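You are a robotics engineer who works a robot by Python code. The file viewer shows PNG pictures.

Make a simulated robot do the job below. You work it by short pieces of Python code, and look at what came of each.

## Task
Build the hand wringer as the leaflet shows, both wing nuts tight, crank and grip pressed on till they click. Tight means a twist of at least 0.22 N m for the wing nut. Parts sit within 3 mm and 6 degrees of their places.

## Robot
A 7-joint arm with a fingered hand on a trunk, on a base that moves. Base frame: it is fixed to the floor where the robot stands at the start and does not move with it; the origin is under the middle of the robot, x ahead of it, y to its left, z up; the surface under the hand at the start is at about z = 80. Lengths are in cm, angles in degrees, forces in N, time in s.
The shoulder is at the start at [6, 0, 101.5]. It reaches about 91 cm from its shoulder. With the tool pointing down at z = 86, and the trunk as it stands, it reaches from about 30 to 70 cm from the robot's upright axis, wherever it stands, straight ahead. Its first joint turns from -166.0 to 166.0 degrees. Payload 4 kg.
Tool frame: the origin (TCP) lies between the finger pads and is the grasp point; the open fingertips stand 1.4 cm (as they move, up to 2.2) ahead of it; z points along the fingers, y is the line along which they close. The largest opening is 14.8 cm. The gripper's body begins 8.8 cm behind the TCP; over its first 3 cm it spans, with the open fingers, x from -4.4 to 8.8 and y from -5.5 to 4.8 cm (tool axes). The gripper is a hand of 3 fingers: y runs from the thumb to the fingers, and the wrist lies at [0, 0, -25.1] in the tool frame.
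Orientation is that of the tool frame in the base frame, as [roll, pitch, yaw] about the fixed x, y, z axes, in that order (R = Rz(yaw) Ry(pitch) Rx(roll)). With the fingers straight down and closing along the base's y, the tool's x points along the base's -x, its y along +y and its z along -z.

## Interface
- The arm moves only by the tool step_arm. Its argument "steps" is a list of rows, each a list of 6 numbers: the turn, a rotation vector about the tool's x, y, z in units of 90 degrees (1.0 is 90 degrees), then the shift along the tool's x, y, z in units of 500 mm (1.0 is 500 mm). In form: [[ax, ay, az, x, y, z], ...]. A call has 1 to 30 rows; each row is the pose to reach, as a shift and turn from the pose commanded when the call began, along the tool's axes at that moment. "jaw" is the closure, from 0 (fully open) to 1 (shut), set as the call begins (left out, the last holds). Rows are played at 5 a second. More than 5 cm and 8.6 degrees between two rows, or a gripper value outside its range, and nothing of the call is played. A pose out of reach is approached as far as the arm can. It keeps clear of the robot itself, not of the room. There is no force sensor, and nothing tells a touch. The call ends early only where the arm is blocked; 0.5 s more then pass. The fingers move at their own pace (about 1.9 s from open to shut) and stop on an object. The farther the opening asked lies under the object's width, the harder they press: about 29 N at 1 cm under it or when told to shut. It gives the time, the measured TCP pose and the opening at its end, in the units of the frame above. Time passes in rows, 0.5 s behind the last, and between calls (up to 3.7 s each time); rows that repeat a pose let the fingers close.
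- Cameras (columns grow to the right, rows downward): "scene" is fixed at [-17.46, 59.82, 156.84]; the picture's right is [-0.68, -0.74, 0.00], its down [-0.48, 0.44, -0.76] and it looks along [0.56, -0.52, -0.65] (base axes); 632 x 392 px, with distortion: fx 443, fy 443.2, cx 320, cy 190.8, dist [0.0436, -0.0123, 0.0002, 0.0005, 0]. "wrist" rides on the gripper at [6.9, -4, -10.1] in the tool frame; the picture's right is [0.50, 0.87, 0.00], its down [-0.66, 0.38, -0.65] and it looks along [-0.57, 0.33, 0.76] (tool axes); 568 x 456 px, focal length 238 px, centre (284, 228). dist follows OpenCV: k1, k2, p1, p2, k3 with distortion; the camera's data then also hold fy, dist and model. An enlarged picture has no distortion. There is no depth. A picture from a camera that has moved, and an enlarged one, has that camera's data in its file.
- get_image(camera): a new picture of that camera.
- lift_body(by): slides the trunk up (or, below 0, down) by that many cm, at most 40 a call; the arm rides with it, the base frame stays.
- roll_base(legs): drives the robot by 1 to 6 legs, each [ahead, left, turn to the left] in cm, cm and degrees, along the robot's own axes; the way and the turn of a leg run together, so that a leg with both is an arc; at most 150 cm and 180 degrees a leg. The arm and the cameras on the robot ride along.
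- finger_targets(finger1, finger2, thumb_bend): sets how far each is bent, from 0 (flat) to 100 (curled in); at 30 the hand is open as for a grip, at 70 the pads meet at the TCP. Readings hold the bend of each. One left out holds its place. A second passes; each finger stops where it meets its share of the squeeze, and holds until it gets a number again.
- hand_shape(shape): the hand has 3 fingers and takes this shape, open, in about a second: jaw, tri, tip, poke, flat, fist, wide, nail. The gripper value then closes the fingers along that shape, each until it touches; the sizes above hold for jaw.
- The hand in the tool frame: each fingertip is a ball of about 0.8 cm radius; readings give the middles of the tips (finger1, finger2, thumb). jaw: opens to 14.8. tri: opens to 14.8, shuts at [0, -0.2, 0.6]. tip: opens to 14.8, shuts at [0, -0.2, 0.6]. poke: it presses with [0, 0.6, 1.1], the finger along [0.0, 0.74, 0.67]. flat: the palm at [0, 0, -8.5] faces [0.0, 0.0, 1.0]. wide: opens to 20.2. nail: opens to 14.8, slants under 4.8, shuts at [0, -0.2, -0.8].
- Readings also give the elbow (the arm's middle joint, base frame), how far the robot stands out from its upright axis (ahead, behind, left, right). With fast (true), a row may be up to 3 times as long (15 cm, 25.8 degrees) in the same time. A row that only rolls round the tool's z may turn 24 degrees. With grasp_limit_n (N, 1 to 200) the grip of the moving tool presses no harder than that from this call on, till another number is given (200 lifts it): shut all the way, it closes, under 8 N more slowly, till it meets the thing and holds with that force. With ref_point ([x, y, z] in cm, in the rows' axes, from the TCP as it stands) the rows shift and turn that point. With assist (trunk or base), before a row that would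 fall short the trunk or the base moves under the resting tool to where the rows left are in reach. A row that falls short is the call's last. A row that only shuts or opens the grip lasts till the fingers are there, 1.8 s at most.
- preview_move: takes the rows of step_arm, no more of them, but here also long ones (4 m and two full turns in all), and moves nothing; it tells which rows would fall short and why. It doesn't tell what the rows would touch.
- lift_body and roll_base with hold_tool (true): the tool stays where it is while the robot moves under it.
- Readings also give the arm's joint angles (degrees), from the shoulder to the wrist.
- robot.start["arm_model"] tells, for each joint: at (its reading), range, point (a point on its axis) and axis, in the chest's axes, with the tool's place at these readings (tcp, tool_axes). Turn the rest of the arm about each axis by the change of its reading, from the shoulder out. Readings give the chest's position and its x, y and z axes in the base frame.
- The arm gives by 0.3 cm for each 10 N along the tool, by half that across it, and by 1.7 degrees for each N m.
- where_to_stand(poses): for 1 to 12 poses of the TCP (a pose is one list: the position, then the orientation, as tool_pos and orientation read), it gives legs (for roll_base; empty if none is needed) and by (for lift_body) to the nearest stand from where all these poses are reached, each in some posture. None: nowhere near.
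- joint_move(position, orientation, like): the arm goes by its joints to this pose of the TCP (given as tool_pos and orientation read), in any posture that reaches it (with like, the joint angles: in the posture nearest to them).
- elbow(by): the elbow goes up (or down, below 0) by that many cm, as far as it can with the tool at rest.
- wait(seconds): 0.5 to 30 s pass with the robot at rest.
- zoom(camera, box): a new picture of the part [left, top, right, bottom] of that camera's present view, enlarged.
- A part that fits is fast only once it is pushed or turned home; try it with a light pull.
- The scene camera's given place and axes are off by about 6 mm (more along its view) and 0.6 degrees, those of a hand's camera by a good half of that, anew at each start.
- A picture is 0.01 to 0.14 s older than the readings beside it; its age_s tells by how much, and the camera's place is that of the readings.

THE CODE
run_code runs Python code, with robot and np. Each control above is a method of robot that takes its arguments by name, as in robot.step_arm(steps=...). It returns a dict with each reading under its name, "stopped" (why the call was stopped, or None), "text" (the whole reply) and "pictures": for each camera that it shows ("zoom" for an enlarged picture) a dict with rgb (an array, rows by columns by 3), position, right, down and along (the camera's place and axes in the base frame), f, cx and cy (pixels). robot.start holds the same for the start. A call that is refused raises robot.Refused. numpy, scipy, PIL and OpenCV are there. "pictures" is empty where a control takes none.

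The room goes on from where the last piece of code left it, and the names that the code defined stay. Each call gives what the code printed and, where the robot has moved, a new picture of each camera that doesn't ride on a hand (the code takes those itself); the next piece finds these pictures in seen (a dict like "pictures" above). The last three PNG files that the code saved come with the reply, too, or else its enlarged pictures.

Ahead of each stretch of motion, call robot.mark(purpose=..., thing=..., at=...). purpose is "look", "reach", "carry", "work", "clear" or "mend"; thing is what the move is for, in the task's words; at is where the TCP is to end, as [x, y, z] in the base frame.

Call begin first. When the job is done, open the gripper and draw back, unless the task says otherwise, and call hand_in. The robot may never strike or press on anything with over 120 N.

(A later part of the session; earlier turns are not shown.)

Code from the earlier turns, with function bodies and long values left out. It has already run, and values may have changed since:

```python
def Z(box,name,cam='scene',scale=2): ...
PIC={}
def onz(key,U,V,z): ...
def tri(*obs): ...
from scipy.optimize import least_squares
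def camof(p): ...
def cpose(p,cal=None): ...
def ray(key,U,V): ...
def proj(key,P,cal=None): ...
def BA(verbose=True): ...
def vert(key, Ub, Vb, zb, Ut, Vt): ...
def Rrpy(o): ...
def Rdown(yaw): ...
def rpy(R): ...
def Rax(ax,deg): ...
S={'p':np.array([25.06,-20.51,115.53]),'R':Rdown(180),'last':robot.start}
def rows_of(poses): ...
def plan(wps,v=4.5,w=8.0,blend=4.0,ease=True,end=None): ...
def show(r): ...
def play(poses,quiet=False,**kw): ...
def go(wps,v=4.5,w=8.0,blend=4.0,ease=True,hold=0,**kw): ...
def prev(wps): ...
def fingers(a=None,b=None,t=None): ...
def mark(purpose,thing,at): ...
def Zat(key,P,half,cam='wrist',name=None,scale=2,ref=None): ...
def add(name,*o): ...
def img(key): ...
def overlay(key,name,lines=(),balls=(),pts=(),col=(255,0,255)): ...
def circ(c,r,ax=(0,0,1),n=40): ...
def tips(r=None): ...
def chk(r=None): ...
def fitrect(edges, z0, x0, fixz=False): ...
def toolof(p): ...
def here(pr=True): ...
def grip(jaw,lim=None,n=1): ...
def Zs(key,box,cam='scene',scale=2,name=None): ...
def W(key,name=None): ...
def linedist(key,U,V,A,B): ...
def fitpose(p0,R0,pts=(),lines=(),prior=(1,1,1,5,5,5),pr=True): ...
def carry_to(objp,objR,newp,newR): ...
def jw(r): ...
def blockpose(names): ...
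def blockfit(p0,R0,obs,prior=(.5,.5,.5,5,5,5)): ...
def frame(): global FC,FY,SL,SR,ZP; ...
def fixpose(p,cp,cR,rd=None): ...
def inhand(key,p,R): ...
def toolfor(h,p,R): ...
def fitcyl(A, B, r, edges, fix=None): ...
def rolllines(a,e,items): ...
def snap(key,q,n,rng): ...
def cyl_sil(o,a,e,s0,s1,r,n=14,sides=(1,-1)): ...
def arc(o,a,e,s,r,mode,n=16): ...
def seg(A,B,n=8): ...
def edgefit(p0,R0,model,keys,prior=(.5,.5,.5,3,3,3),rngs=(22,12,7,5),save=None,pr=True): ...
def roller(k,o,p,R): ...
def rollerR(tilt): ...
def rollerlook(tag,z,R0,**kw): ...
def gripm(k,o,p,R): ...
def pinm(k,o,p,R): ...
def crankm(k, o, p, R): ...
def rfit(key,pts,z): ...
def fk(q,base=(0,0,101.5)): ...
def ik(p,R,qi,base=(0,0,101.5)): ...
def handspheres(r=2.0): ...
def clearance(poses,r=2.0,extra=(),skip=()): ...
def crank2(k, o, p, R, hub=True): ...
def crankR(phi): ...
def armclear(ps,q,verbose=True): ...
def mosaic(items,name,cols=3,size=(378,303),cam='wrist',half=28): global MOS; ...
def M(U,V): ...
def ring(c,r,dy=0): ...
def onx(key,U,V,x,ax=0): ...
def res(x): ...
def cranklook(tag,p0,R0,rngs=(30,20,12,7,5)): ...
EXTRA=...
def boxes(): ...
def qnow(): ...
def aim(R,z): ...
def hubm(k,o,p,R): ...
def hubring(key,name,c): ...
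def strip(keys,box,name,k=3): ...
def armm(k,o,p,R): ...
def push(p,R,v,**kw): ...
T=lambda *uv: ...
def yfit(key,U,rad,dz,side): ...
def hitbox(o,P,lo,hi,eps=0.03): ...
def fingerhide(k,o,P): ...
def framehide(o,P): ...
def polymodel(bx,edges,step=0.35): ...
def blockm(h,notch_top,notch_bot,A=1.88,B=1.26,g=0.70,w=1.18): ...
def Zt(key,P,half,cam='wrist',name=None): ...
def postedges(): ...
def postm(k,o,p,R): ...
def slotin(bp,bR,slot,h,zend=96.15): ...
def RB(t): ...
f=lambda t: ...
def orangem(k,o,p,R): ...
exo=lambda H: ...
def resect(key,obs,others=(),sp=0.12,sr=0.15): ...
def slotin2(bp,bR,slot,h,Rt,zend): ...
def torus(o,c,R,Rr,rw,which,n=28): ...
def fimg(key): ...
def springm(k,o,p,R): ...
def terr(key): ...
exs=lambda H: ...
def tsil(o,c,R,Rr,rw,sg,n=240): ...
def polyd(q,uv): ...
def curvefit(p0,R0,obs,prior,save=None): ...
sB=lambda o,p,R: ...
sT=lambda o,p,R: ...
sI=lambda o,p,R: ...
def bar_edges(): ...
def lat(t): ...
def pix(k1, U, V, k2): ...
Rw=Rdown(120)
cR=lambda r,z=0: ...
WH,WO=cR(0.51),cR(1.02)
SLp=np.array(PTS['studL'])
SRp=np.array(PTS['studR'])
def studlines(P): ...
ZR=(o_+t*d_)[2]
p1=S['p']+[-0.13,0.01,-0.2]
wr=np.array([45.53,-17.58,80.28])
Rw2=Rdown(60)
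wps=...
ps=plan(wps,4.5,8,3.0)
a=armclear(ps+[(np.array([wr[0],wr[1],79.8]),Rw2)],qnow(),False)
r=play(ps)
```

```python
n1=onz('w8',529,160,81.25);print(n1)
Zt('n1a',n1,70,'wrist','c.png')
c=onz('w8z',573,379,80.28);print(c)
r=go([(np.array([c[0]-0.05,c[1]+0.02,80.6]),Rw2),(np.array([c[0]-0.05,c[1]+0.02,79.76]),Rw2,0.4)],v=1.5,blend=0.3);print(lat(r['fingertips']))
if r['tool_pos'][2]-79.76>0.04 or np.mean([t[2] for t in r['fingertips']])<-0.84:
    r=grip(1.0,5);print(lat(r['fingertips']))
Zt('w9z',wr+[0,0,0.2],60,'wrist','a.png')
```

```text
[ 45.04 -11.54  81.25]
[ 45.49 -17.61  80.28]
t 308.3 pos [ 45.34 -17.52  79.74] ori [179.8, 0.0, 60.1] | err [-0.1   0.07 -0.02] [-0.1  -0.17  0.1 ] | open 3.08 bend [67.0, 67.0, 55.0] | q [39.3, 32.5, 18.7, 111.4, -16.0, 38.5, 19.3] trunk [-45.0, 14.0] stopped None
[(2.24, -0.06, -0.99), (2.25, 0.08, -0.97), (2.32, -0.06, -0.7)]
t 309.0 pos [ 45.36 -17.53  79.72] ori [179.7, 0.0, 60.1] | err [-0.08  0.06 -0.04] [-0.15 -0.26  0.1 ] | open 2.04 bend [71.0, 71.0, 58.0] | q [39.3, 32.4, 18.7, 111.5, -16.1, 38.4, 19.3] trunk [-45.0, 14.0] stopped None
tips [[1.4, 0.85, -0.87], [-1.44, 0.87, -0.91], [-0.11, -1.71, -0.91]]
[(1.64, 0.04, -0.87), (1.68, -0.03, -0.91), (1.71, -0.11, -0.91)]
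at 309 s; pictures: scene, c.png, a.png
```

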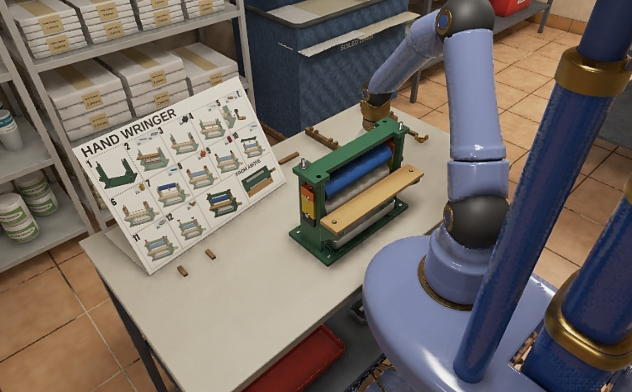

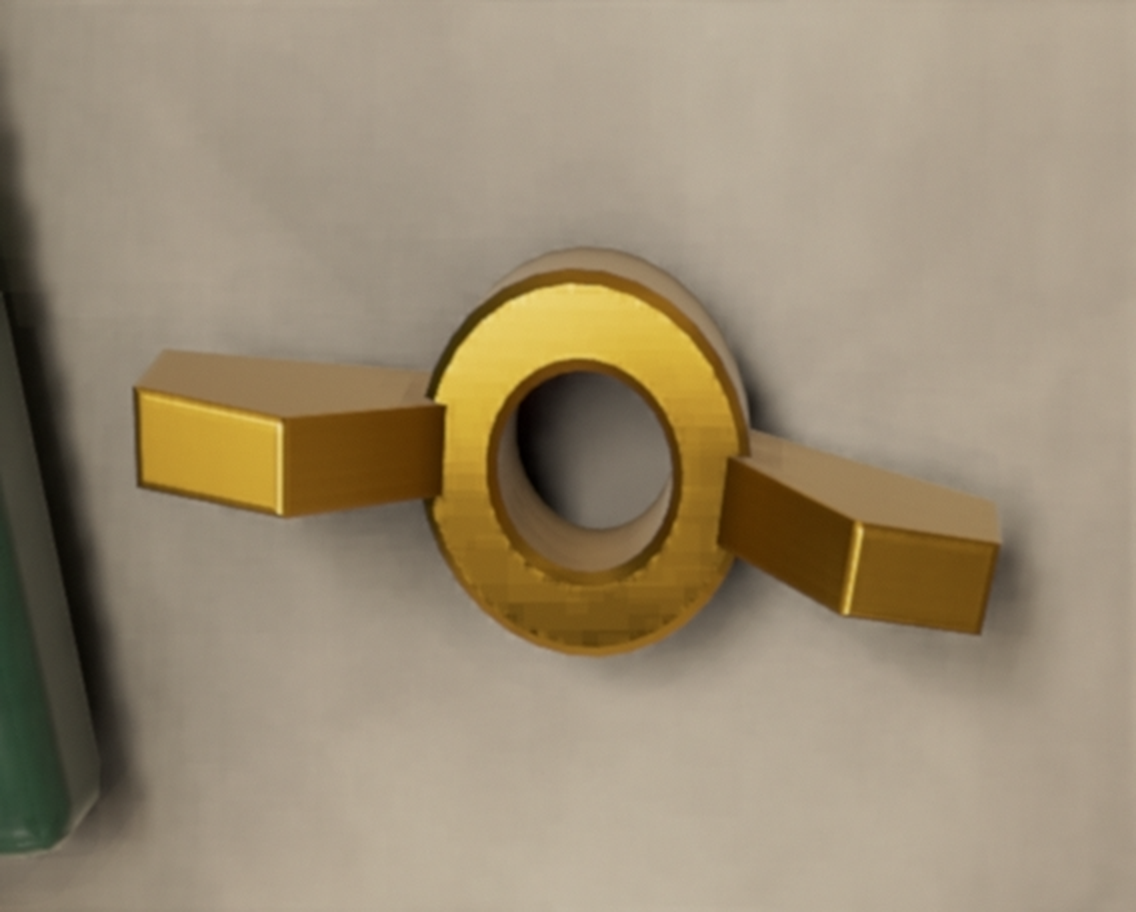

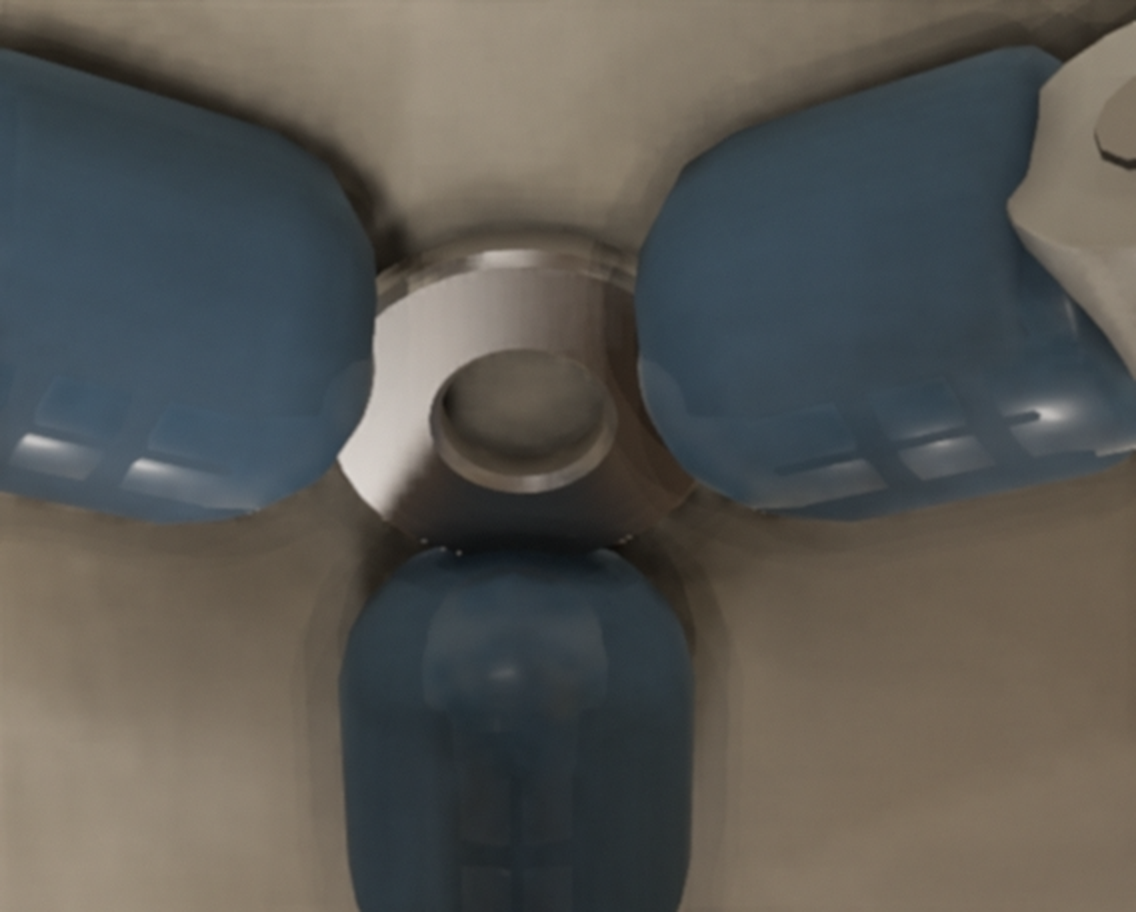

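```python
mark('carry','washer',[33.03,-11.89,102.3])
r=go([(S['p']+[0,0,2.4],Rw2)],v=0.8,ease=False);print(lat(r['fingertips']))
Zt('w10z',S['p']+[0,0,0.6],60,'wrist','a.png')
```

```text
t 310.3 pos [ 45.44 -17.59  82.1 ] ori [179.7, 0.0, 60.1] | err [ 0.   -0.   -0.06] [-0.15 -0.26  0.1 ] | open 1.69 bend [71.0, 71.0, 58.0] | q [39.9, 29.8, 19.6, 111.0, -14.6, 41.4, 18.2] trunk [-45.0, 14.0] stopped None
[(1.48, -0.01, -0.89), (1.57, 0.09, -0.85), (1.71, -0.11, -0.91)]
at 310 s; pictures: scene, a.png
```

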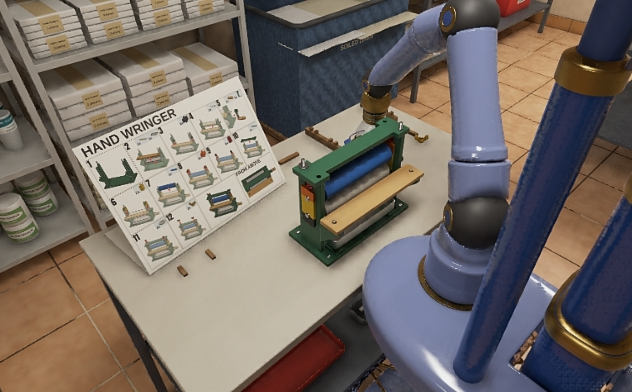

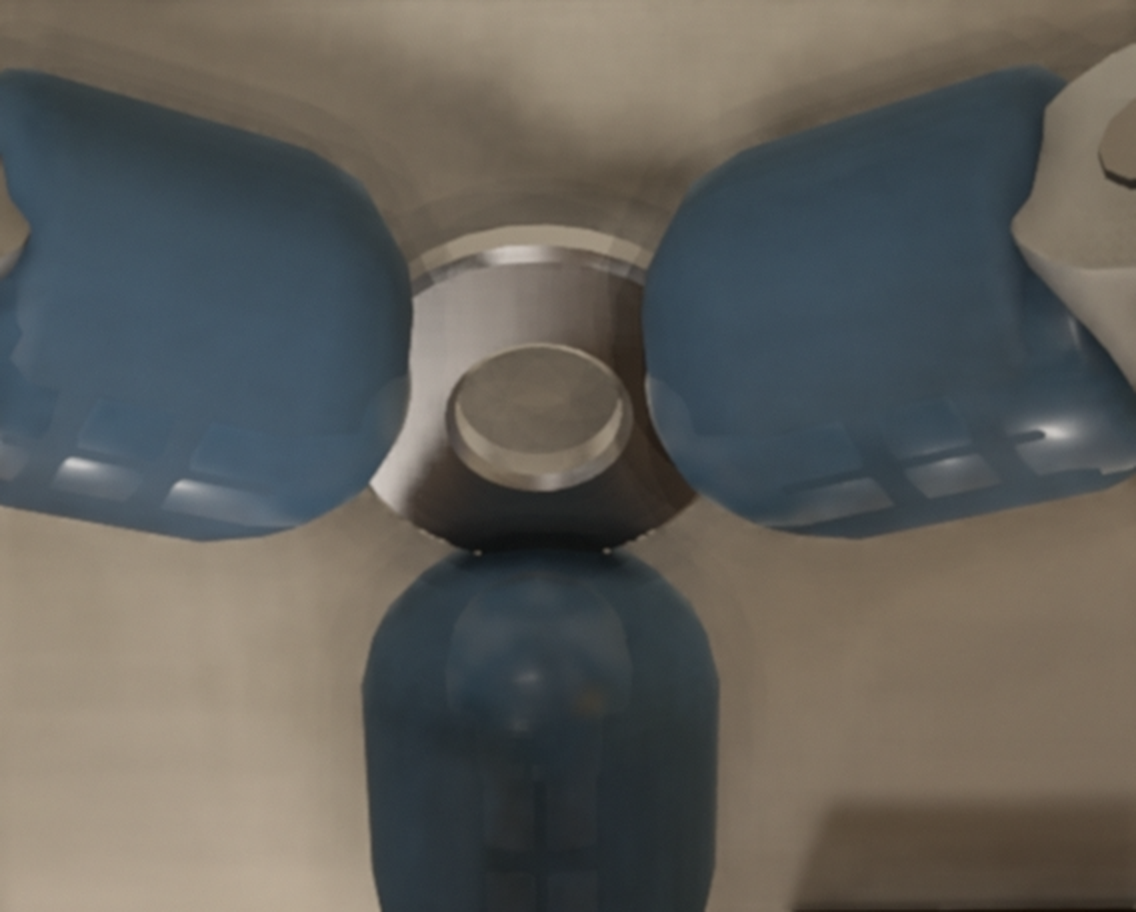

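```python
tpp,tRR=PIC['w10z']['tool']
p=onz('w10z',539,416,tpp[2]+0.39);HW2=inhand('w10z',p,np.eye(3));print(HW2[0])
Rw3=Rdown(95)
tp=SRp+[0,0,0.7]-Rw3@HW2[0]
wps=[(np.array([45.8,-17.5,101.5]),Rdown(68)),(np.array([40.5,-15.3,107.0]),Rdown(85)),(tp+[0.4,-0.2,1.6],Rw3),(tp,Rw3,1.2)]
ps=plan(wps,3.5,8,3.0)
clearance(ps[:-2],1.6)
r=robot.preview_move(steps=rows_of(ps));print(r['text'][:60])
a=armclear(ps,qnow(),False);print(min(x[2] for x in a))
r=play(ps);print(lat(r['fingertips']))
Zt('w11z',SRp+[0,0,-0.3],70,'wrist','a.png')
Zt('w11s',SRp+[0,0,-0.3],18,'scene','b.png')
print(terr('w11z'))
```

```text
[ 0.04 -0.1  -0.39]
{'cheekR': (3.3, 10), 'studR': (0.4, 10), 'table': (2.5, 0), 'postsprings': (3.4, 10), 'topbar': (2.2, 10), 'padR': (2.1, 10), 'base': (2.7, 0)} 11
every row is in reach
fingertips at the last pose, as now be
7.1
t 313.3 pos [ 33.15 -11.95 104.4 ] ori [179.8, -0.1, 95.2] | err [ 0.01 -0.03  0.06] [ 0.12 -0.19  0.2 ] | open 1.71 bend [71.0, 71.0, 58.0] | q [52.5, -11.4, 24.5, 116.9, 5.0, 73.5, -34.9] trunk [-45.0, 14.0] stopped None
[(1.48, -0.01, -0.89), (1.39, -0.01, -0.97), (1.71, -0.11, -0.91)]
[ 0.02 -0.06  0.03]
at 313 s; pictures: scene, a.png, b.png
```

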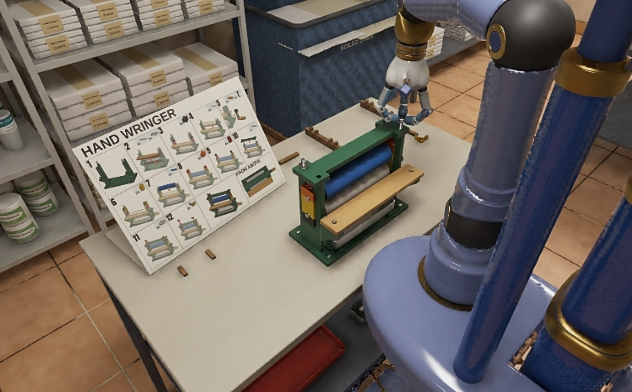

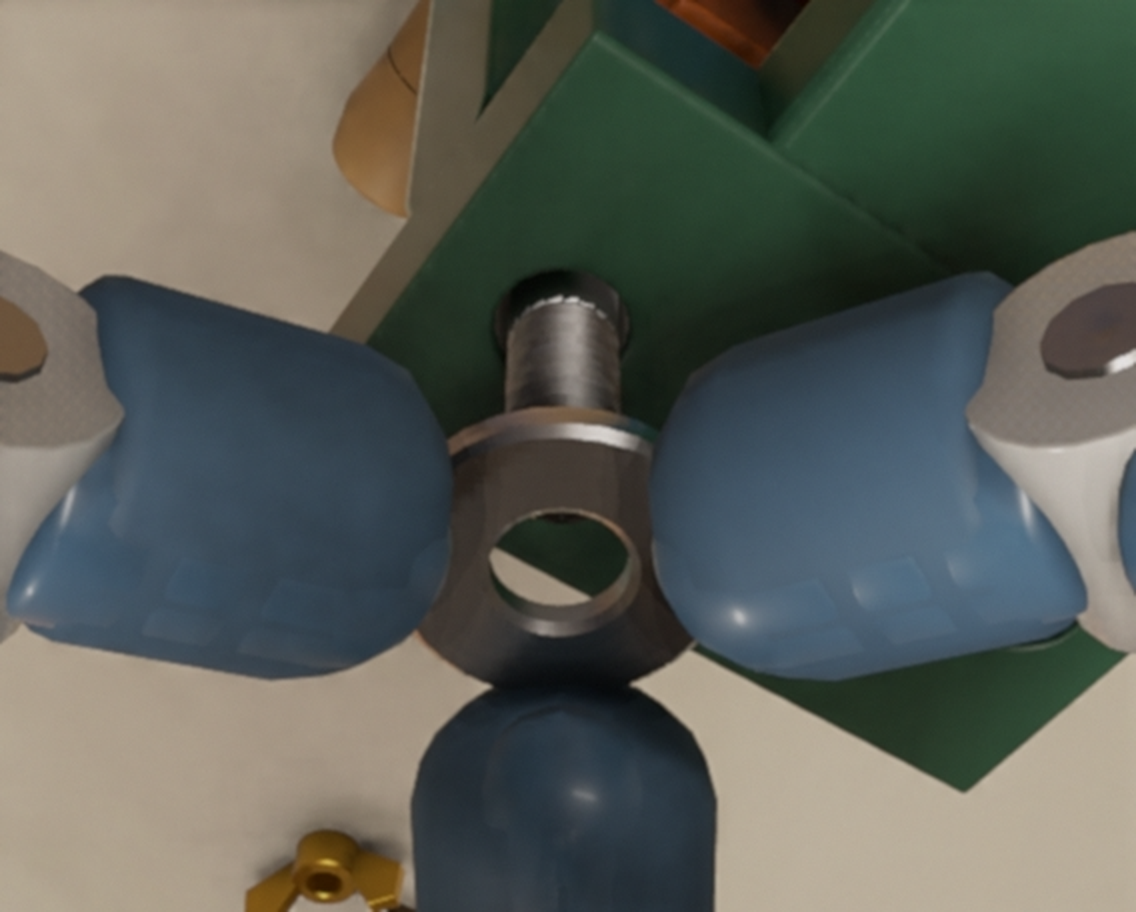

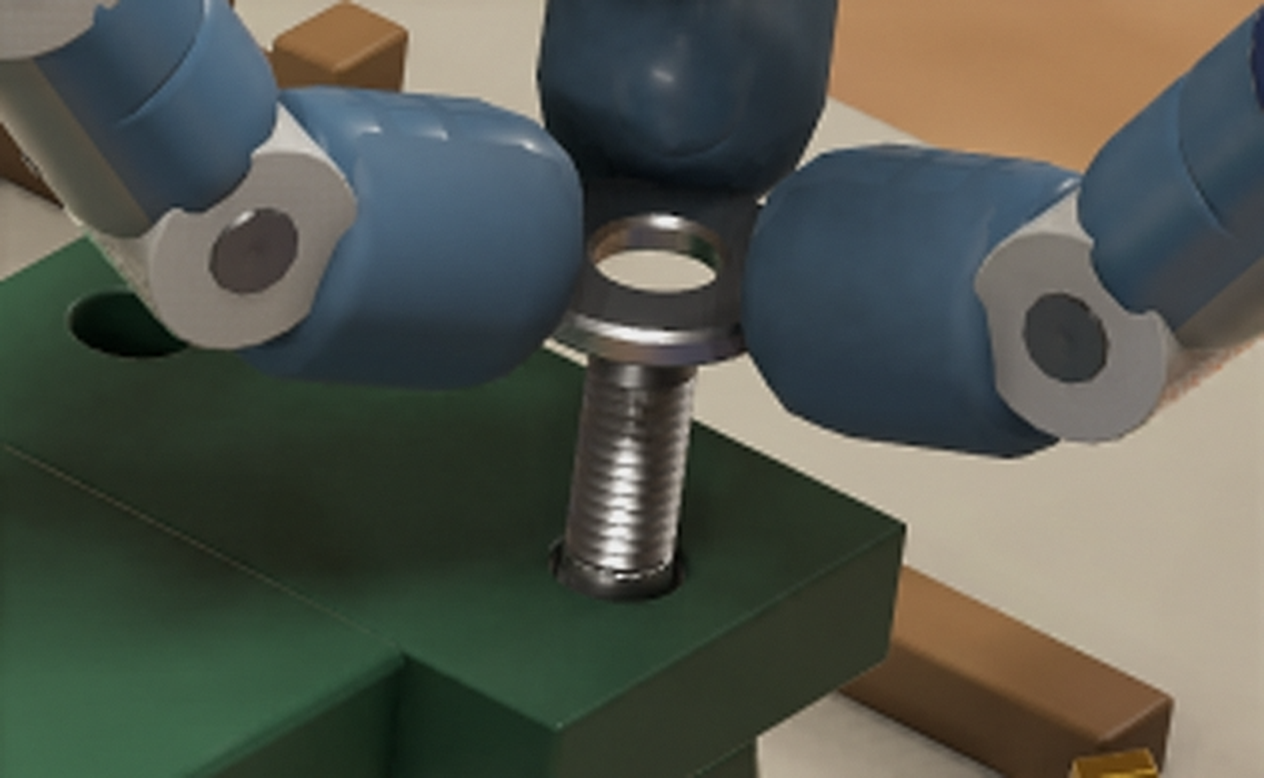

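```python
o,_=cpose(PIC['w11z']);e=(SRp-o)*[1,1,0];e/=np.linalg.norm(e)
resect('w11z',[(SRp+0.29*e,561,519),(np.array([*(SRp-0.41*e)[:2],ZR]),564,299)])
tpp,tRR=PIC['w11z']['tool']
p,R=curvefit(tpp+tRR@HW2[0],np.eye(3),[('w11z',WH,[(481,570),(640,570),(560,638),(560,507)]),('w11z',WO,[(560,441),(490,451),(630,453)]),('w11s',WH,[(586,250),(727,258),(660,213),(654,294)]),('w11s',WO,[(650,333),(590,324),(710,329)])],(0.3,0.3,0.1,3,3,0.01))
off=p-SRp;print('off',off)
assert np.linalg.norm(off[:2])<0.3
p1=S['p']+[-off[0]*0.85,-off[1]*0.85,-0.2]
r=go([(p1,Rw3),(p1+[0,0,-0.95],Rw3)],v=0.25,blend=0.05,ease=False);print(lat(r['fingertips']))
Zt('w12z',SRp+[0,0,-0.5],70,'wrist','a.png')
Zt('w12s',SRp+[0,0,-0.3],18,'scene','b.png')
```

```text
dp [ 0.02 -0.01  0.05 -0.01 -0.    0.  ] [ 0.2  0.6 -0.2 -0.5]
pos [ 33.14 -12.05 104.69] rpy [-3.26 -0.59  0.02] sd [0.02 0.03 0.03 1.74 1.93 0.01] res [ 0.2 -0.4  0.4  0.4 -0.4  0.6 -0.5 -0.  -0.9  0.1  0.3 -0.   0.8 -0.4]
off [ 0.11 -0.16  0.66]
t 314.7 pos [ 32.95 -11.91 103.21] ori [179.8, -0.1, 95.2] | err [-0.09 -0.12  0.02] [ 0.12 -0.19  0.2 ] | open 1.7 bend [71.0, 71.0, 58.0] | q [52.2, -11.3, 24.6, 118.8, 5.0, 71.5, -34.7] trunk [-45.0, 14.0] stopped None
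[(1.52, -0.09, -0.87), (1.56, 0.12, -0.83), (1.71, -0.11, -0.91)]
at 315 s; pictures: scene, a.png, b.png
```

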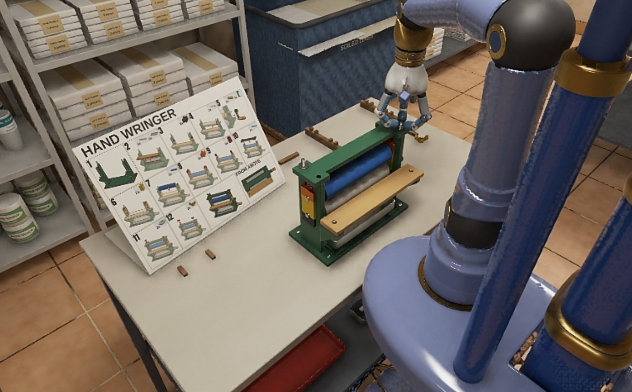

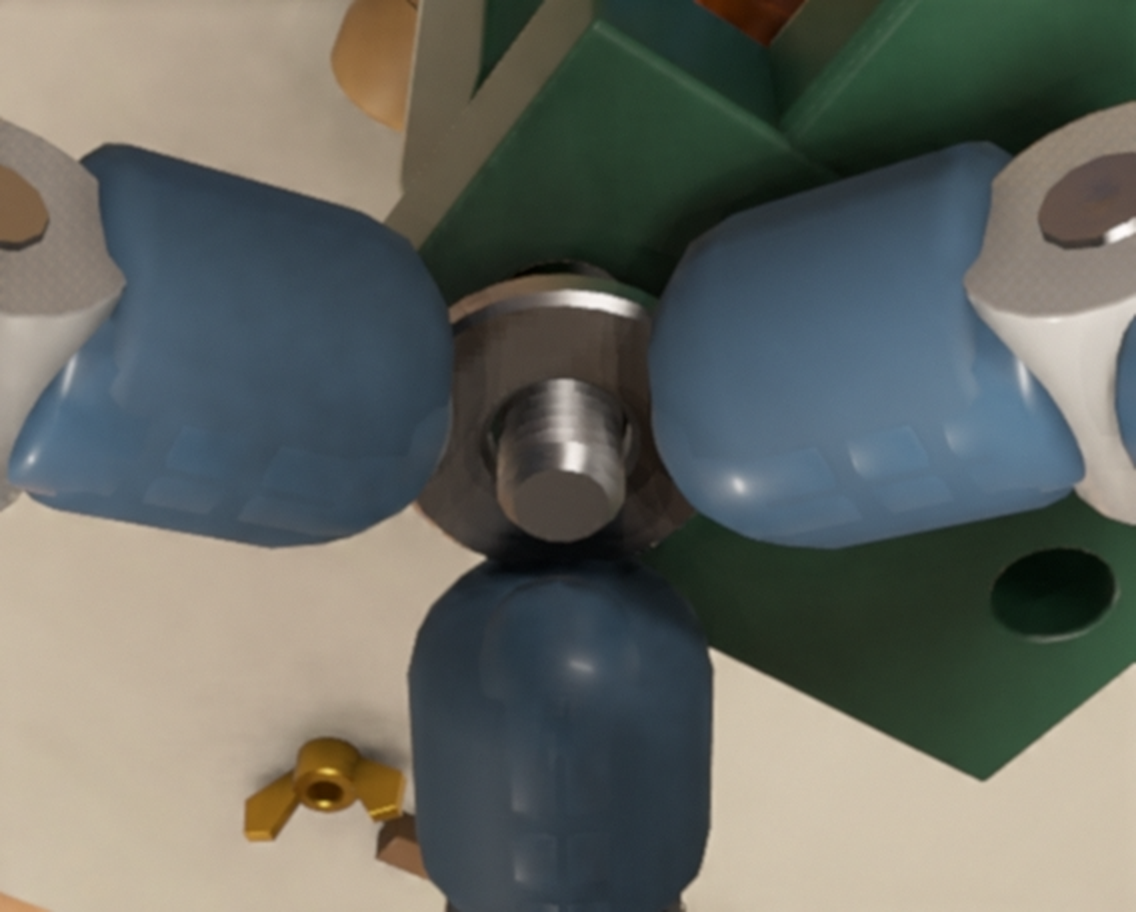

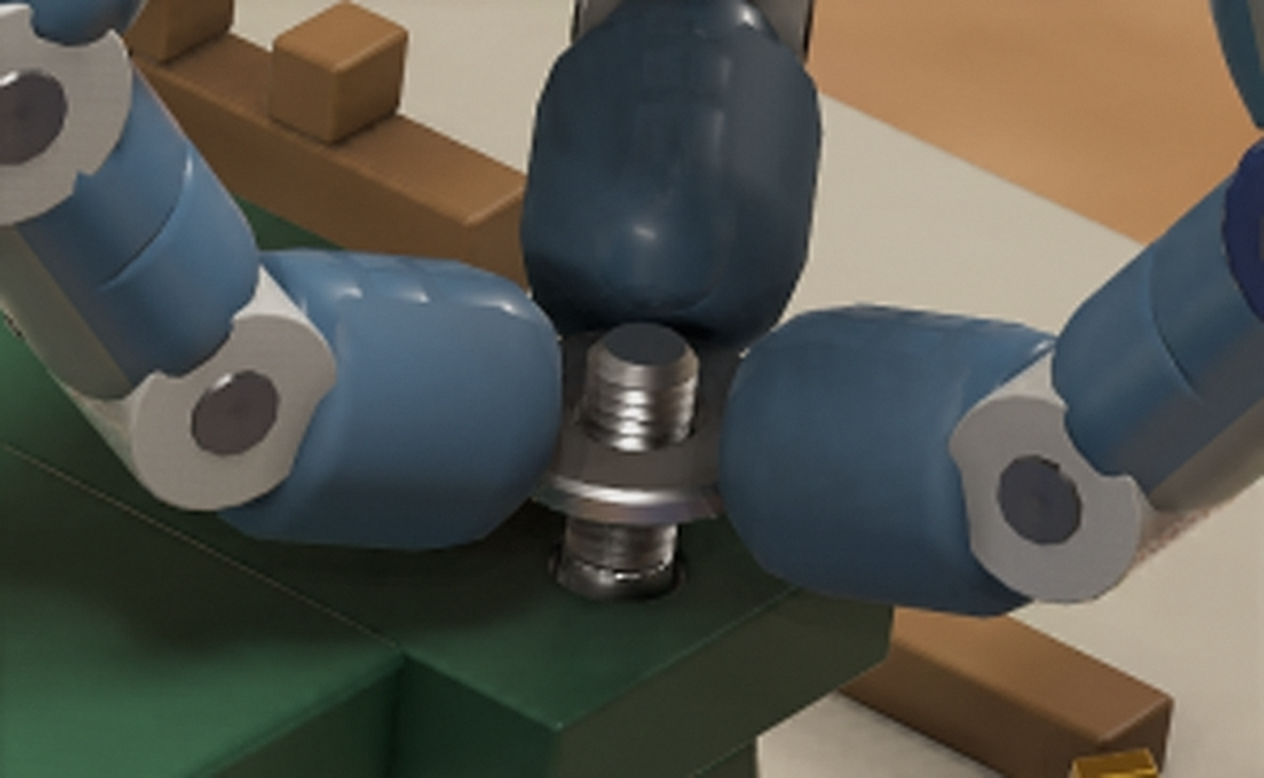

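```python
r=go([(S['p']+[0,0,-0.9],Rw3)],v=0.5,ease=False)
mark('clear','washer',S['p']+[0,0,3.5])
r=grip(1-3.1/14.8);print(lat(r['fingertips']))
Zt('w13z',SRp+[0,0,-1.5],70,'wrist','a.png')
Zt('w13s',SRp+[0,0,-0.8],18,'scene','b.png')
Zt('n2c',[44.78,-40,81.2],12,'wrist','c.png')
```

```text
t 315.4 pos [ 33.   -11.8  102.23] ori [179.9, -0.1, 95.1] | err [-0.04 -0.01 -0.06] [ 0.11 -0.09  0.1 ] | open 1.7 bend [71.0, 71.0, 58.0] | q [52.0, -10.9, 24.7, 120.1, 4.9, 69.8, -34.4] trunk [-45.0, 14.0] stopped None
t 316.7 pos [ 32.99 -11.8  102.27] ori [179.8, -0.1, 95.1] | err [-0.05 -0.01 -0.02] [ 0.12 -0.19  0.1 ] | open 3.08 bend [67.0, 67.0, 54.0] | q [52.0, -10.9, 24.7, 120.1, 4.9, 69.8, -34.5] trunk [-45.0, 14.0] stopped None
tips [[2.08, 1.16, -0.81], [-2.01, 1.15, -0.82], [0.05, -2.44, -0.8]]
[(2.38, -0.04, -0.81), (2.32, 0.01, -0.82), (2.44, 0.05, -0.8)]
at 317 s; pictures: scene, a.png, b.png, c.png
```

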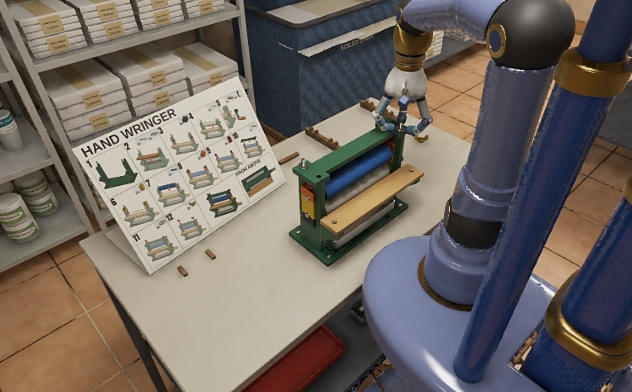

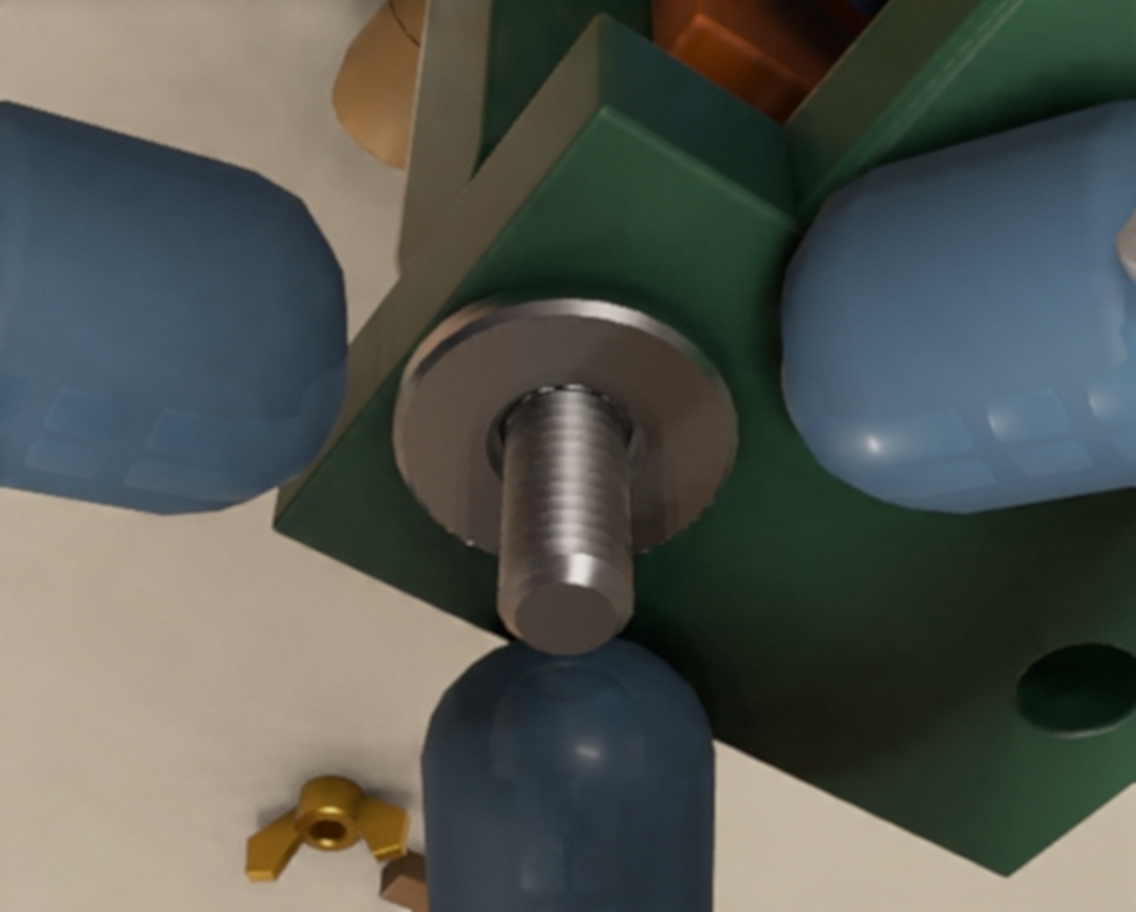

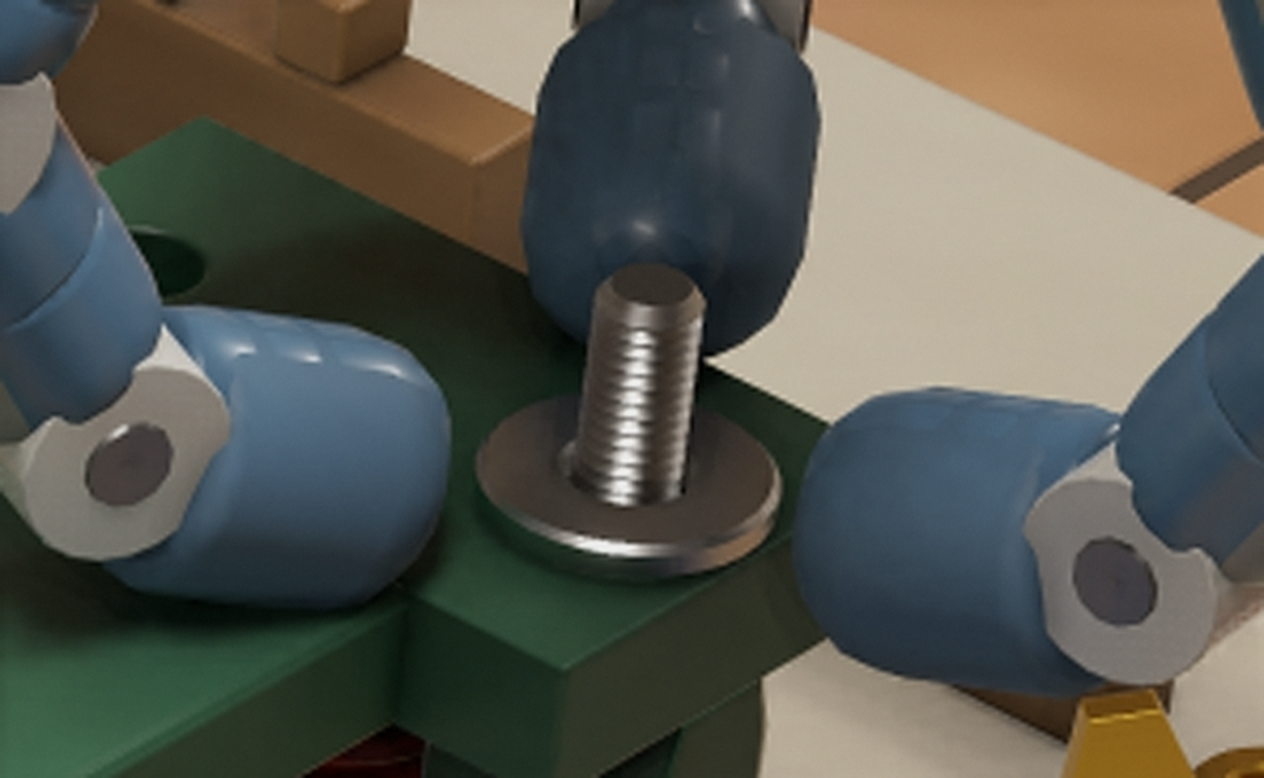

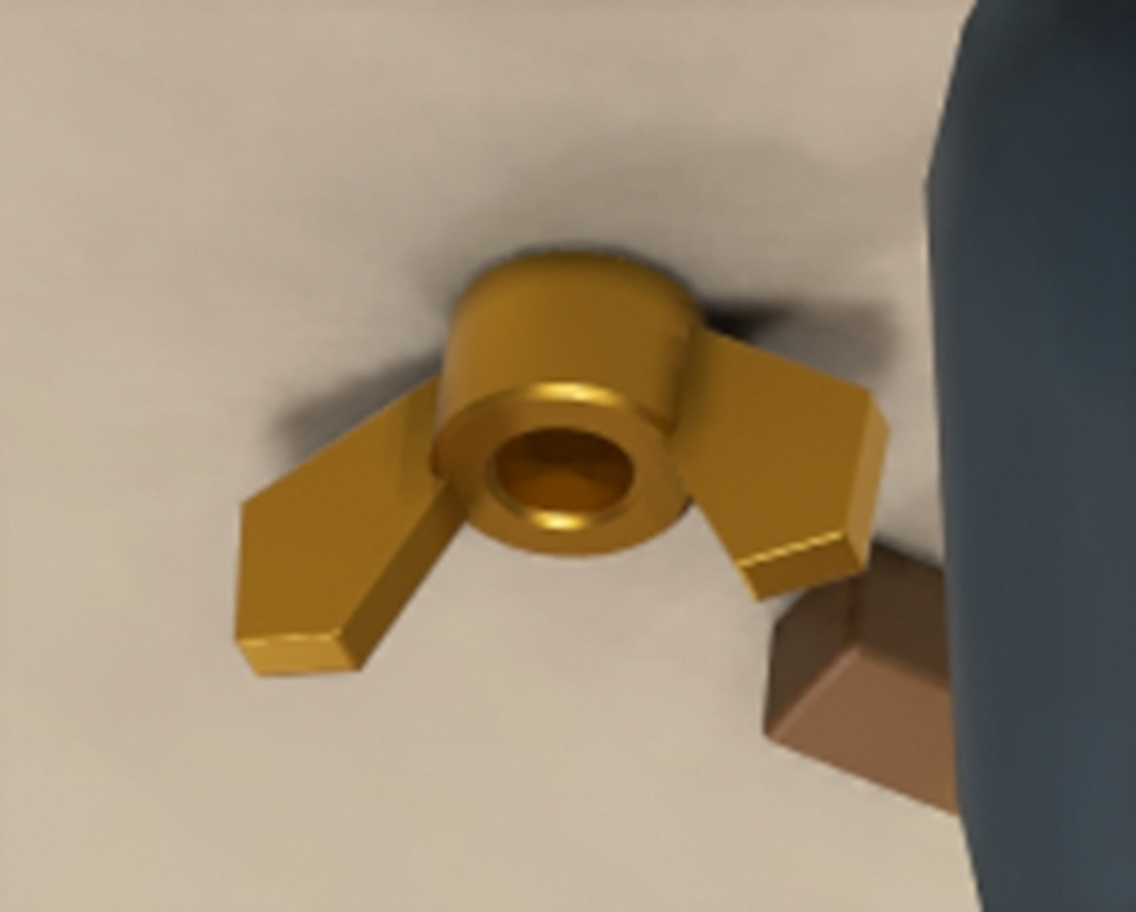

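```python
ob2=[('n2c',[('B',1,1,868,392),('B',1,-1,890,428),('C',1,1,846,533),('C',1,-1,866,568),('D',1,1,739,565),('D',1,-1,759,601),('B',-1,1,243,504),('C',-1,1,235,639),('C',-1,-1,257,677),('D',-1,1,337,634),('D',-1,-1,360,670),('O',0,0,563,474)]),
('n2s',[('B',1,1,440,385),('B',1,-1,431,366),('C',1,1,461,289),('C',1,-1,452,266),('D',1,1,536,280),('D',1,-1,526,256),('B',-1,1,864,371),('C',-1,1,871,277),('C',-1,-1,862,255),('D',-1,1,803,270),('D',-1,-1,794,249),('O',0,0,648,360)]),
('n2w',[('B',1,1,812,381),('B',1,-1,877,420),('C',1,1,707,633),('C',1,-1,771,664),('D',1,1,591,682),('D',1,-1,654,713),('B',-1,1,195,548),('C',-1,1,104,779),('C',-1,-1,170,814),('D',-1,1,203,777),('D',-1,-1,264,807),('O',0,0,520,503)])]
ob1=[('n1a',[('C',1,1,1002,544),('C',1,-1,981,634),('D',1,1,860,523),('D',1,-1,844,615),('B',1,1,997,504),('C',-1,1,133,387),('C',-1,-1,138,488),('D',-1,1,284,419),('D',-1,-1,285,518),('B',-1,1,163,350),('O',0,0,585,470)])]
def nutpt(m,n,sx,sy):
    if n=='O': return np.array([0,0,m[7]])
    i='BCD'.index(n);return np.array([sx*m[2*i],sy*m[6],m[2*i+1]])
def res(x):
    m=x[:8];out=[]
    for j,(k,L) in enumerate(ob2+ob1):
        p=np.array([x[8+3*j],x[9+3*j],80.03]);R=Rax([0,0,1],x[10+3*j]);o,_=cpose(PIC[k]);s=0.02*PIC[k]['f']*PIC[k]['scale']/np.linalg.norm(p-o)
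        for n,sx,sy,U,V in L: out+=list((proj(k,p+R@nutpt(m,n,sx,sy))-[U,V])/s)
    return np.array(out+[(m[7]-1.2)/0.03])
s=least_squares(res,[2,1.1,1.95,2.2,1.3,2.25,.18,1.2]+[44.8,-40,47]*3+[45,-11.5,-8]);print(s.x[:8],s.x[8:].reshape(-1,3),np.abs(s.fun).max())
NM=s.x[:8].copy();N2=s.x[8:17].reshape(3,3).mean(0);N1=s.x[17:]
print(np.linalg.norm(onz('n2c',432,465,81.15)-onz('n2c',696,480,81.15)), np.linalg.norm(onz('n1a',585,371,81.18)-onz('n1a',585,572,81.18)))
# roll + shift rows: what is allowed?
for row in ([0,0,24/90,0.004,0,0.002],[0,0,24/90,0.06,0,0.06]):
    try: print(robot.preview_move(steps=[row])['text'][:150])
    except Exception as ex: print('ref',ex)
print(onz('n2c',765,735,81.03),onz('n2c',858,650,81.03))
```

```text
[2.1  1.12 2.01 2.22 1.31 2.32 0.19 1.21] [[ 44.82 -40.06  49.45]
 [ 44.8  -40.07  49.89]
 [ 44.69 -40.14  49.65]
 [ 45.05 -11.6   -9.25]] 1.7059994754019687
1.6605310380363814 0.8849242736453623
every row is in reach
fingertips at the last pose, as now bent (base frame): [[34.8, -10.1, 103.0], [33.4, -13.9, 103.0], [30.8, -10.8, 103.1]]
every row is in reach
fingertips at the last pose, as now bent (base frame): [[34.6, -7.3, 100.1], [33.2, -11.1, 100.1], [30.5, -8.1, 100.2]]
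[ 47.33 -41.88  81.03] [ 47.38 -40.77  81.03]
at 317 s; pictures: scene
```

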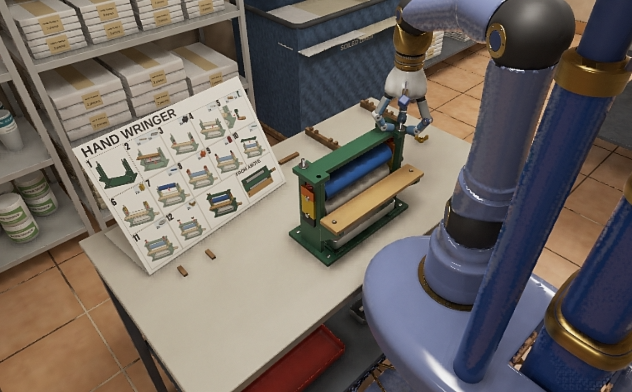

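```python
Rn2=Rdown(N2[2]+120);n2=np.array([44.8,-40.07,80.03])
wps=[(S['p']+[0,0,3.8],Rw3,2.5),(np.array([38.5,-26,105]),Rdown(130)),(n2+[-0.5,1,14],Rdown(165)),(n2+[0,0,5.2],Rn2)]
ps=plan(wps,4.5,8,3.0)
clearance(ps[2:],2.6)
r=robot.preview_move(steps=rows_of(ps+[(n2+[0,0,1.5],Rn2)]));print(r['text'][:60])
a=armclear(ps+[(n2+[0,0,1.5],Rn2)],qnow(),False);print([round(float(x[2]),1) for x in a])
mark('reach','wing nut',n2+[0,0,1.6])
r=play(ps)
W('n3','a.png')
Zt('n3z',n2+[0,0,1.2],50,'wrist','b.png')
print(terr('n3z'))
```

```text
{'cheekR': (3.3, 0), 'studR': (1.2, 0), 'table': (3.8, 11), 'nut2': (1.5, 11), 'postsprings': (3.4, 0), 'topbar': (3.1, 0), 'padR': (2.1, 0)} 12
every row is in reach
fingertips at the last pose, as now be
[16.2, 16.2, 16.2, 16.2, 16.2, 16.2, 16.2, 16.2, 16.2, 16.2, 16.2, 16.0, 15.4, 15.0, 14.2]
t 319.9 pos [ 44.81 -40.19  85.14] ori [179.9, -0.1, 169.7] | err [ 0.01 -0.12 -0.09] [0.12 0.08 0.04] | open 3.12 bend [67.0, 67.0, 54.0] | q [57.9, 45.7, 20.0, 75.5, -16.1, 61.7, -115.6] trunk [-45.0, 14.0] stopped None
[ 0.02 -0.06 -0.06]
at 320 s; pictures: scene, a.png, b.png
```

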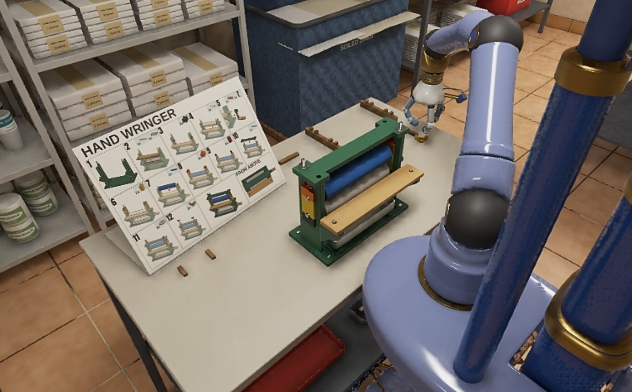

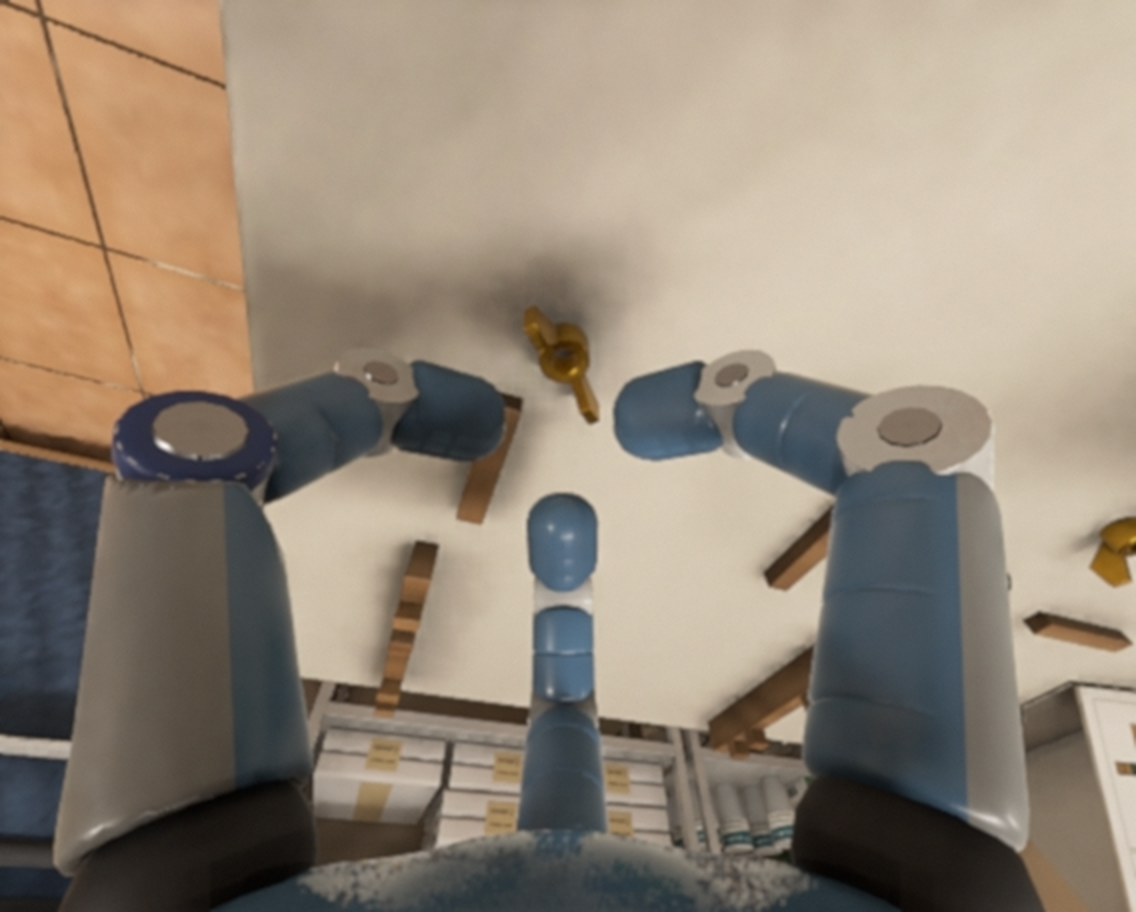

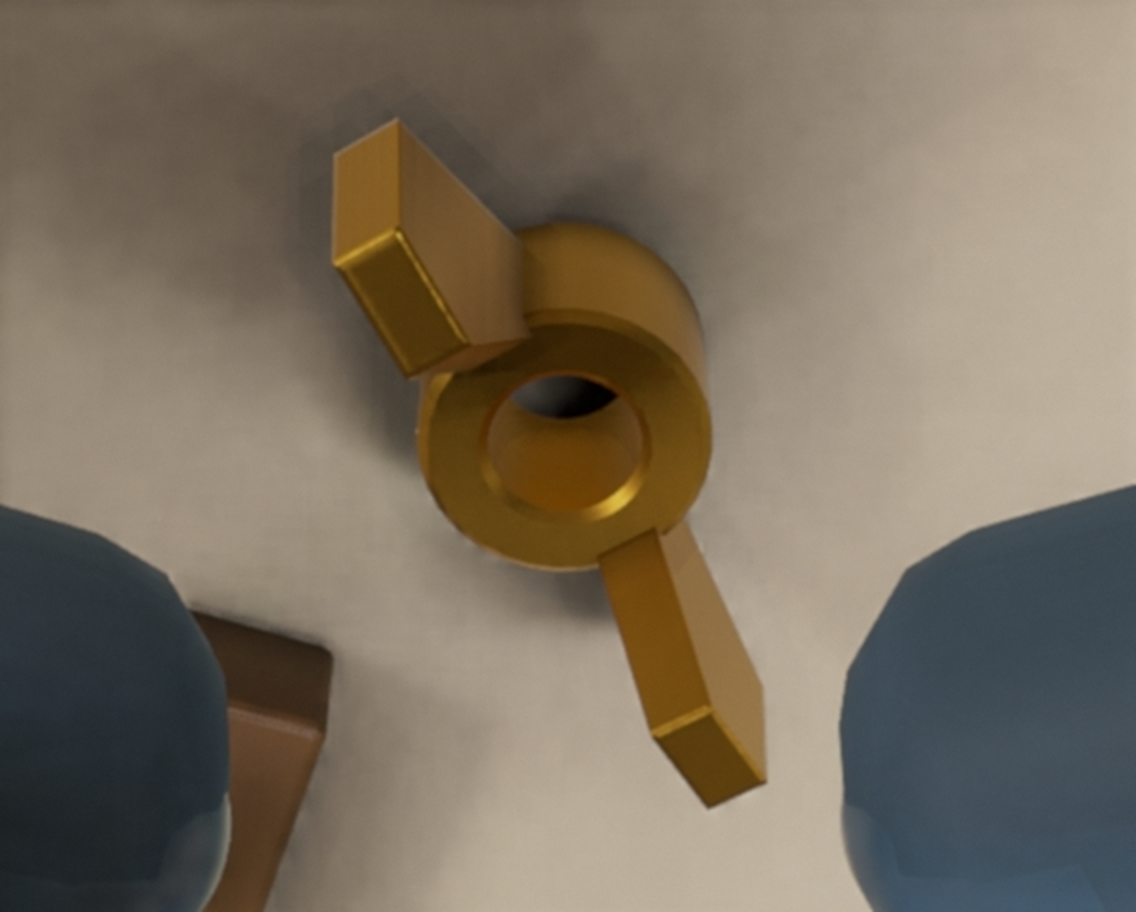

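```python
def nutfit(p0,R0,obs,prior=(.5,.5,.3,4,4,20)):
    return fitpose(p0,R0,pts=[(nutpt(NM,n,sx,sy),k,U,V) for k,L in obs for n,sx,sy,U,V in L],prior=prior)
def nutlines(p,R):
    L=[]
    for sx in (1,-1):
        for sy in (1,-1): L.append([p+R@np.array(q) for q in [(sx*0.79,sy*NM[6],0.2)]+[nutpt(NM,n,sx,sy) for n in 'BCD']+[(sx*0.72,sy*NM[6],1.2)]])
        for n in 'BCD': L.append([p+R@nutpt(NM,n,sx,sy) for sy in (1,-1)])
    for r_,z in ((0.81,0.05),(0.81,1.15),(0.44,1.2)): L.append(cR(r_,z)(None,p,R))
    return L
p,R=nutfit(n2,Rax([0,0,1],49.7),[('n3z',[('B',-1,1,398,118),('B',-1,-1,334,155),('C',-1,1,399,227),('C',-1,-1,334,263),('D',-1,1,468,345),('D',-1,-1,406,379),('D',1,1,709,705),('D',1,-1,651,734),('C',1,1,767,783),('C',1,-1,709,808),('B',1,1,763,687),('O',0,0,565,447)])],(.5,.5,.03,.2,.2,10))
az=rpy(R)[2];Rn2=Rdown(az+120);ehub=np.array([np.cos(np.radians(az+90)),np.sin(np.radians(az+90)),0])
G=p-0.07*ehub;G[2]=81.63
r=go([(G+[0,0,1.0],Rn2),(G,Rn2,0.5)],v=1.0,blend=0.3,jaw=1-5.0/14.8,grasp_limit_n=9);print(lat(r['fingertips']))
assert min(t[2] for t in r['fingertips'])>0.3
r=fingers(67.3,67.3,67.3)
if min(r['bend'])<65: r=robot.wait(seconds=0.5);S['last']=r;show(r)
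print(lat(r['fingertips']))
Zt('n4z',n2+[0,0,1.2],60,'wrist','a.png')
Zt('n4s',n2+[0,0,1.2],12,'scene','b.png')
```

```text
pos [ 44.73 -40.09  80.02] rpy [ 0.    0.05 49.34] delta [-0.07 -0.02 -0.01 -0.04  0.03 -0.36] sd [0.02 0.01 0.03 0.19 0.19 0.3 ] 
 res [-0.2  0.1  0.2 -0.2 -0.3 -0.4 -0.4 -0.3  0.2 -0.3 -0.2 -0.2  0.6  0.6  0.2  0.5  0.1  0.1 -0.1  0.4  0.  -0.1 -0.   0. ]
t 321.4 pos [ 44.74 -40.05  81.65] ori [180.0, 0.0, 169.6] | err [-0.05  0.08  0.02] [ 0.   -0.    0.26] | open 4.99 bend [60.0, 60.0, 49.0] | q [57.7, 48.3, 19.1, 77.4, -16.9, 57.1, -114.9] trunk [-45.0, 14.0] stopped None
[(3.33, 0.06, -0.65), (3.35, 0.04, -0.69), (3.33, 0.02, -0.72)]
Traceback (most recent call last):
  File "code212", line 14, in <module>
    assert min(t[2] for t in r['fingertips'])>0.3
           ^^^^^^^^^^^^^^^^^^^^^^^^^^^^^^^^^^^^^^
AssertionError
at 321 s; pictures: scene
```

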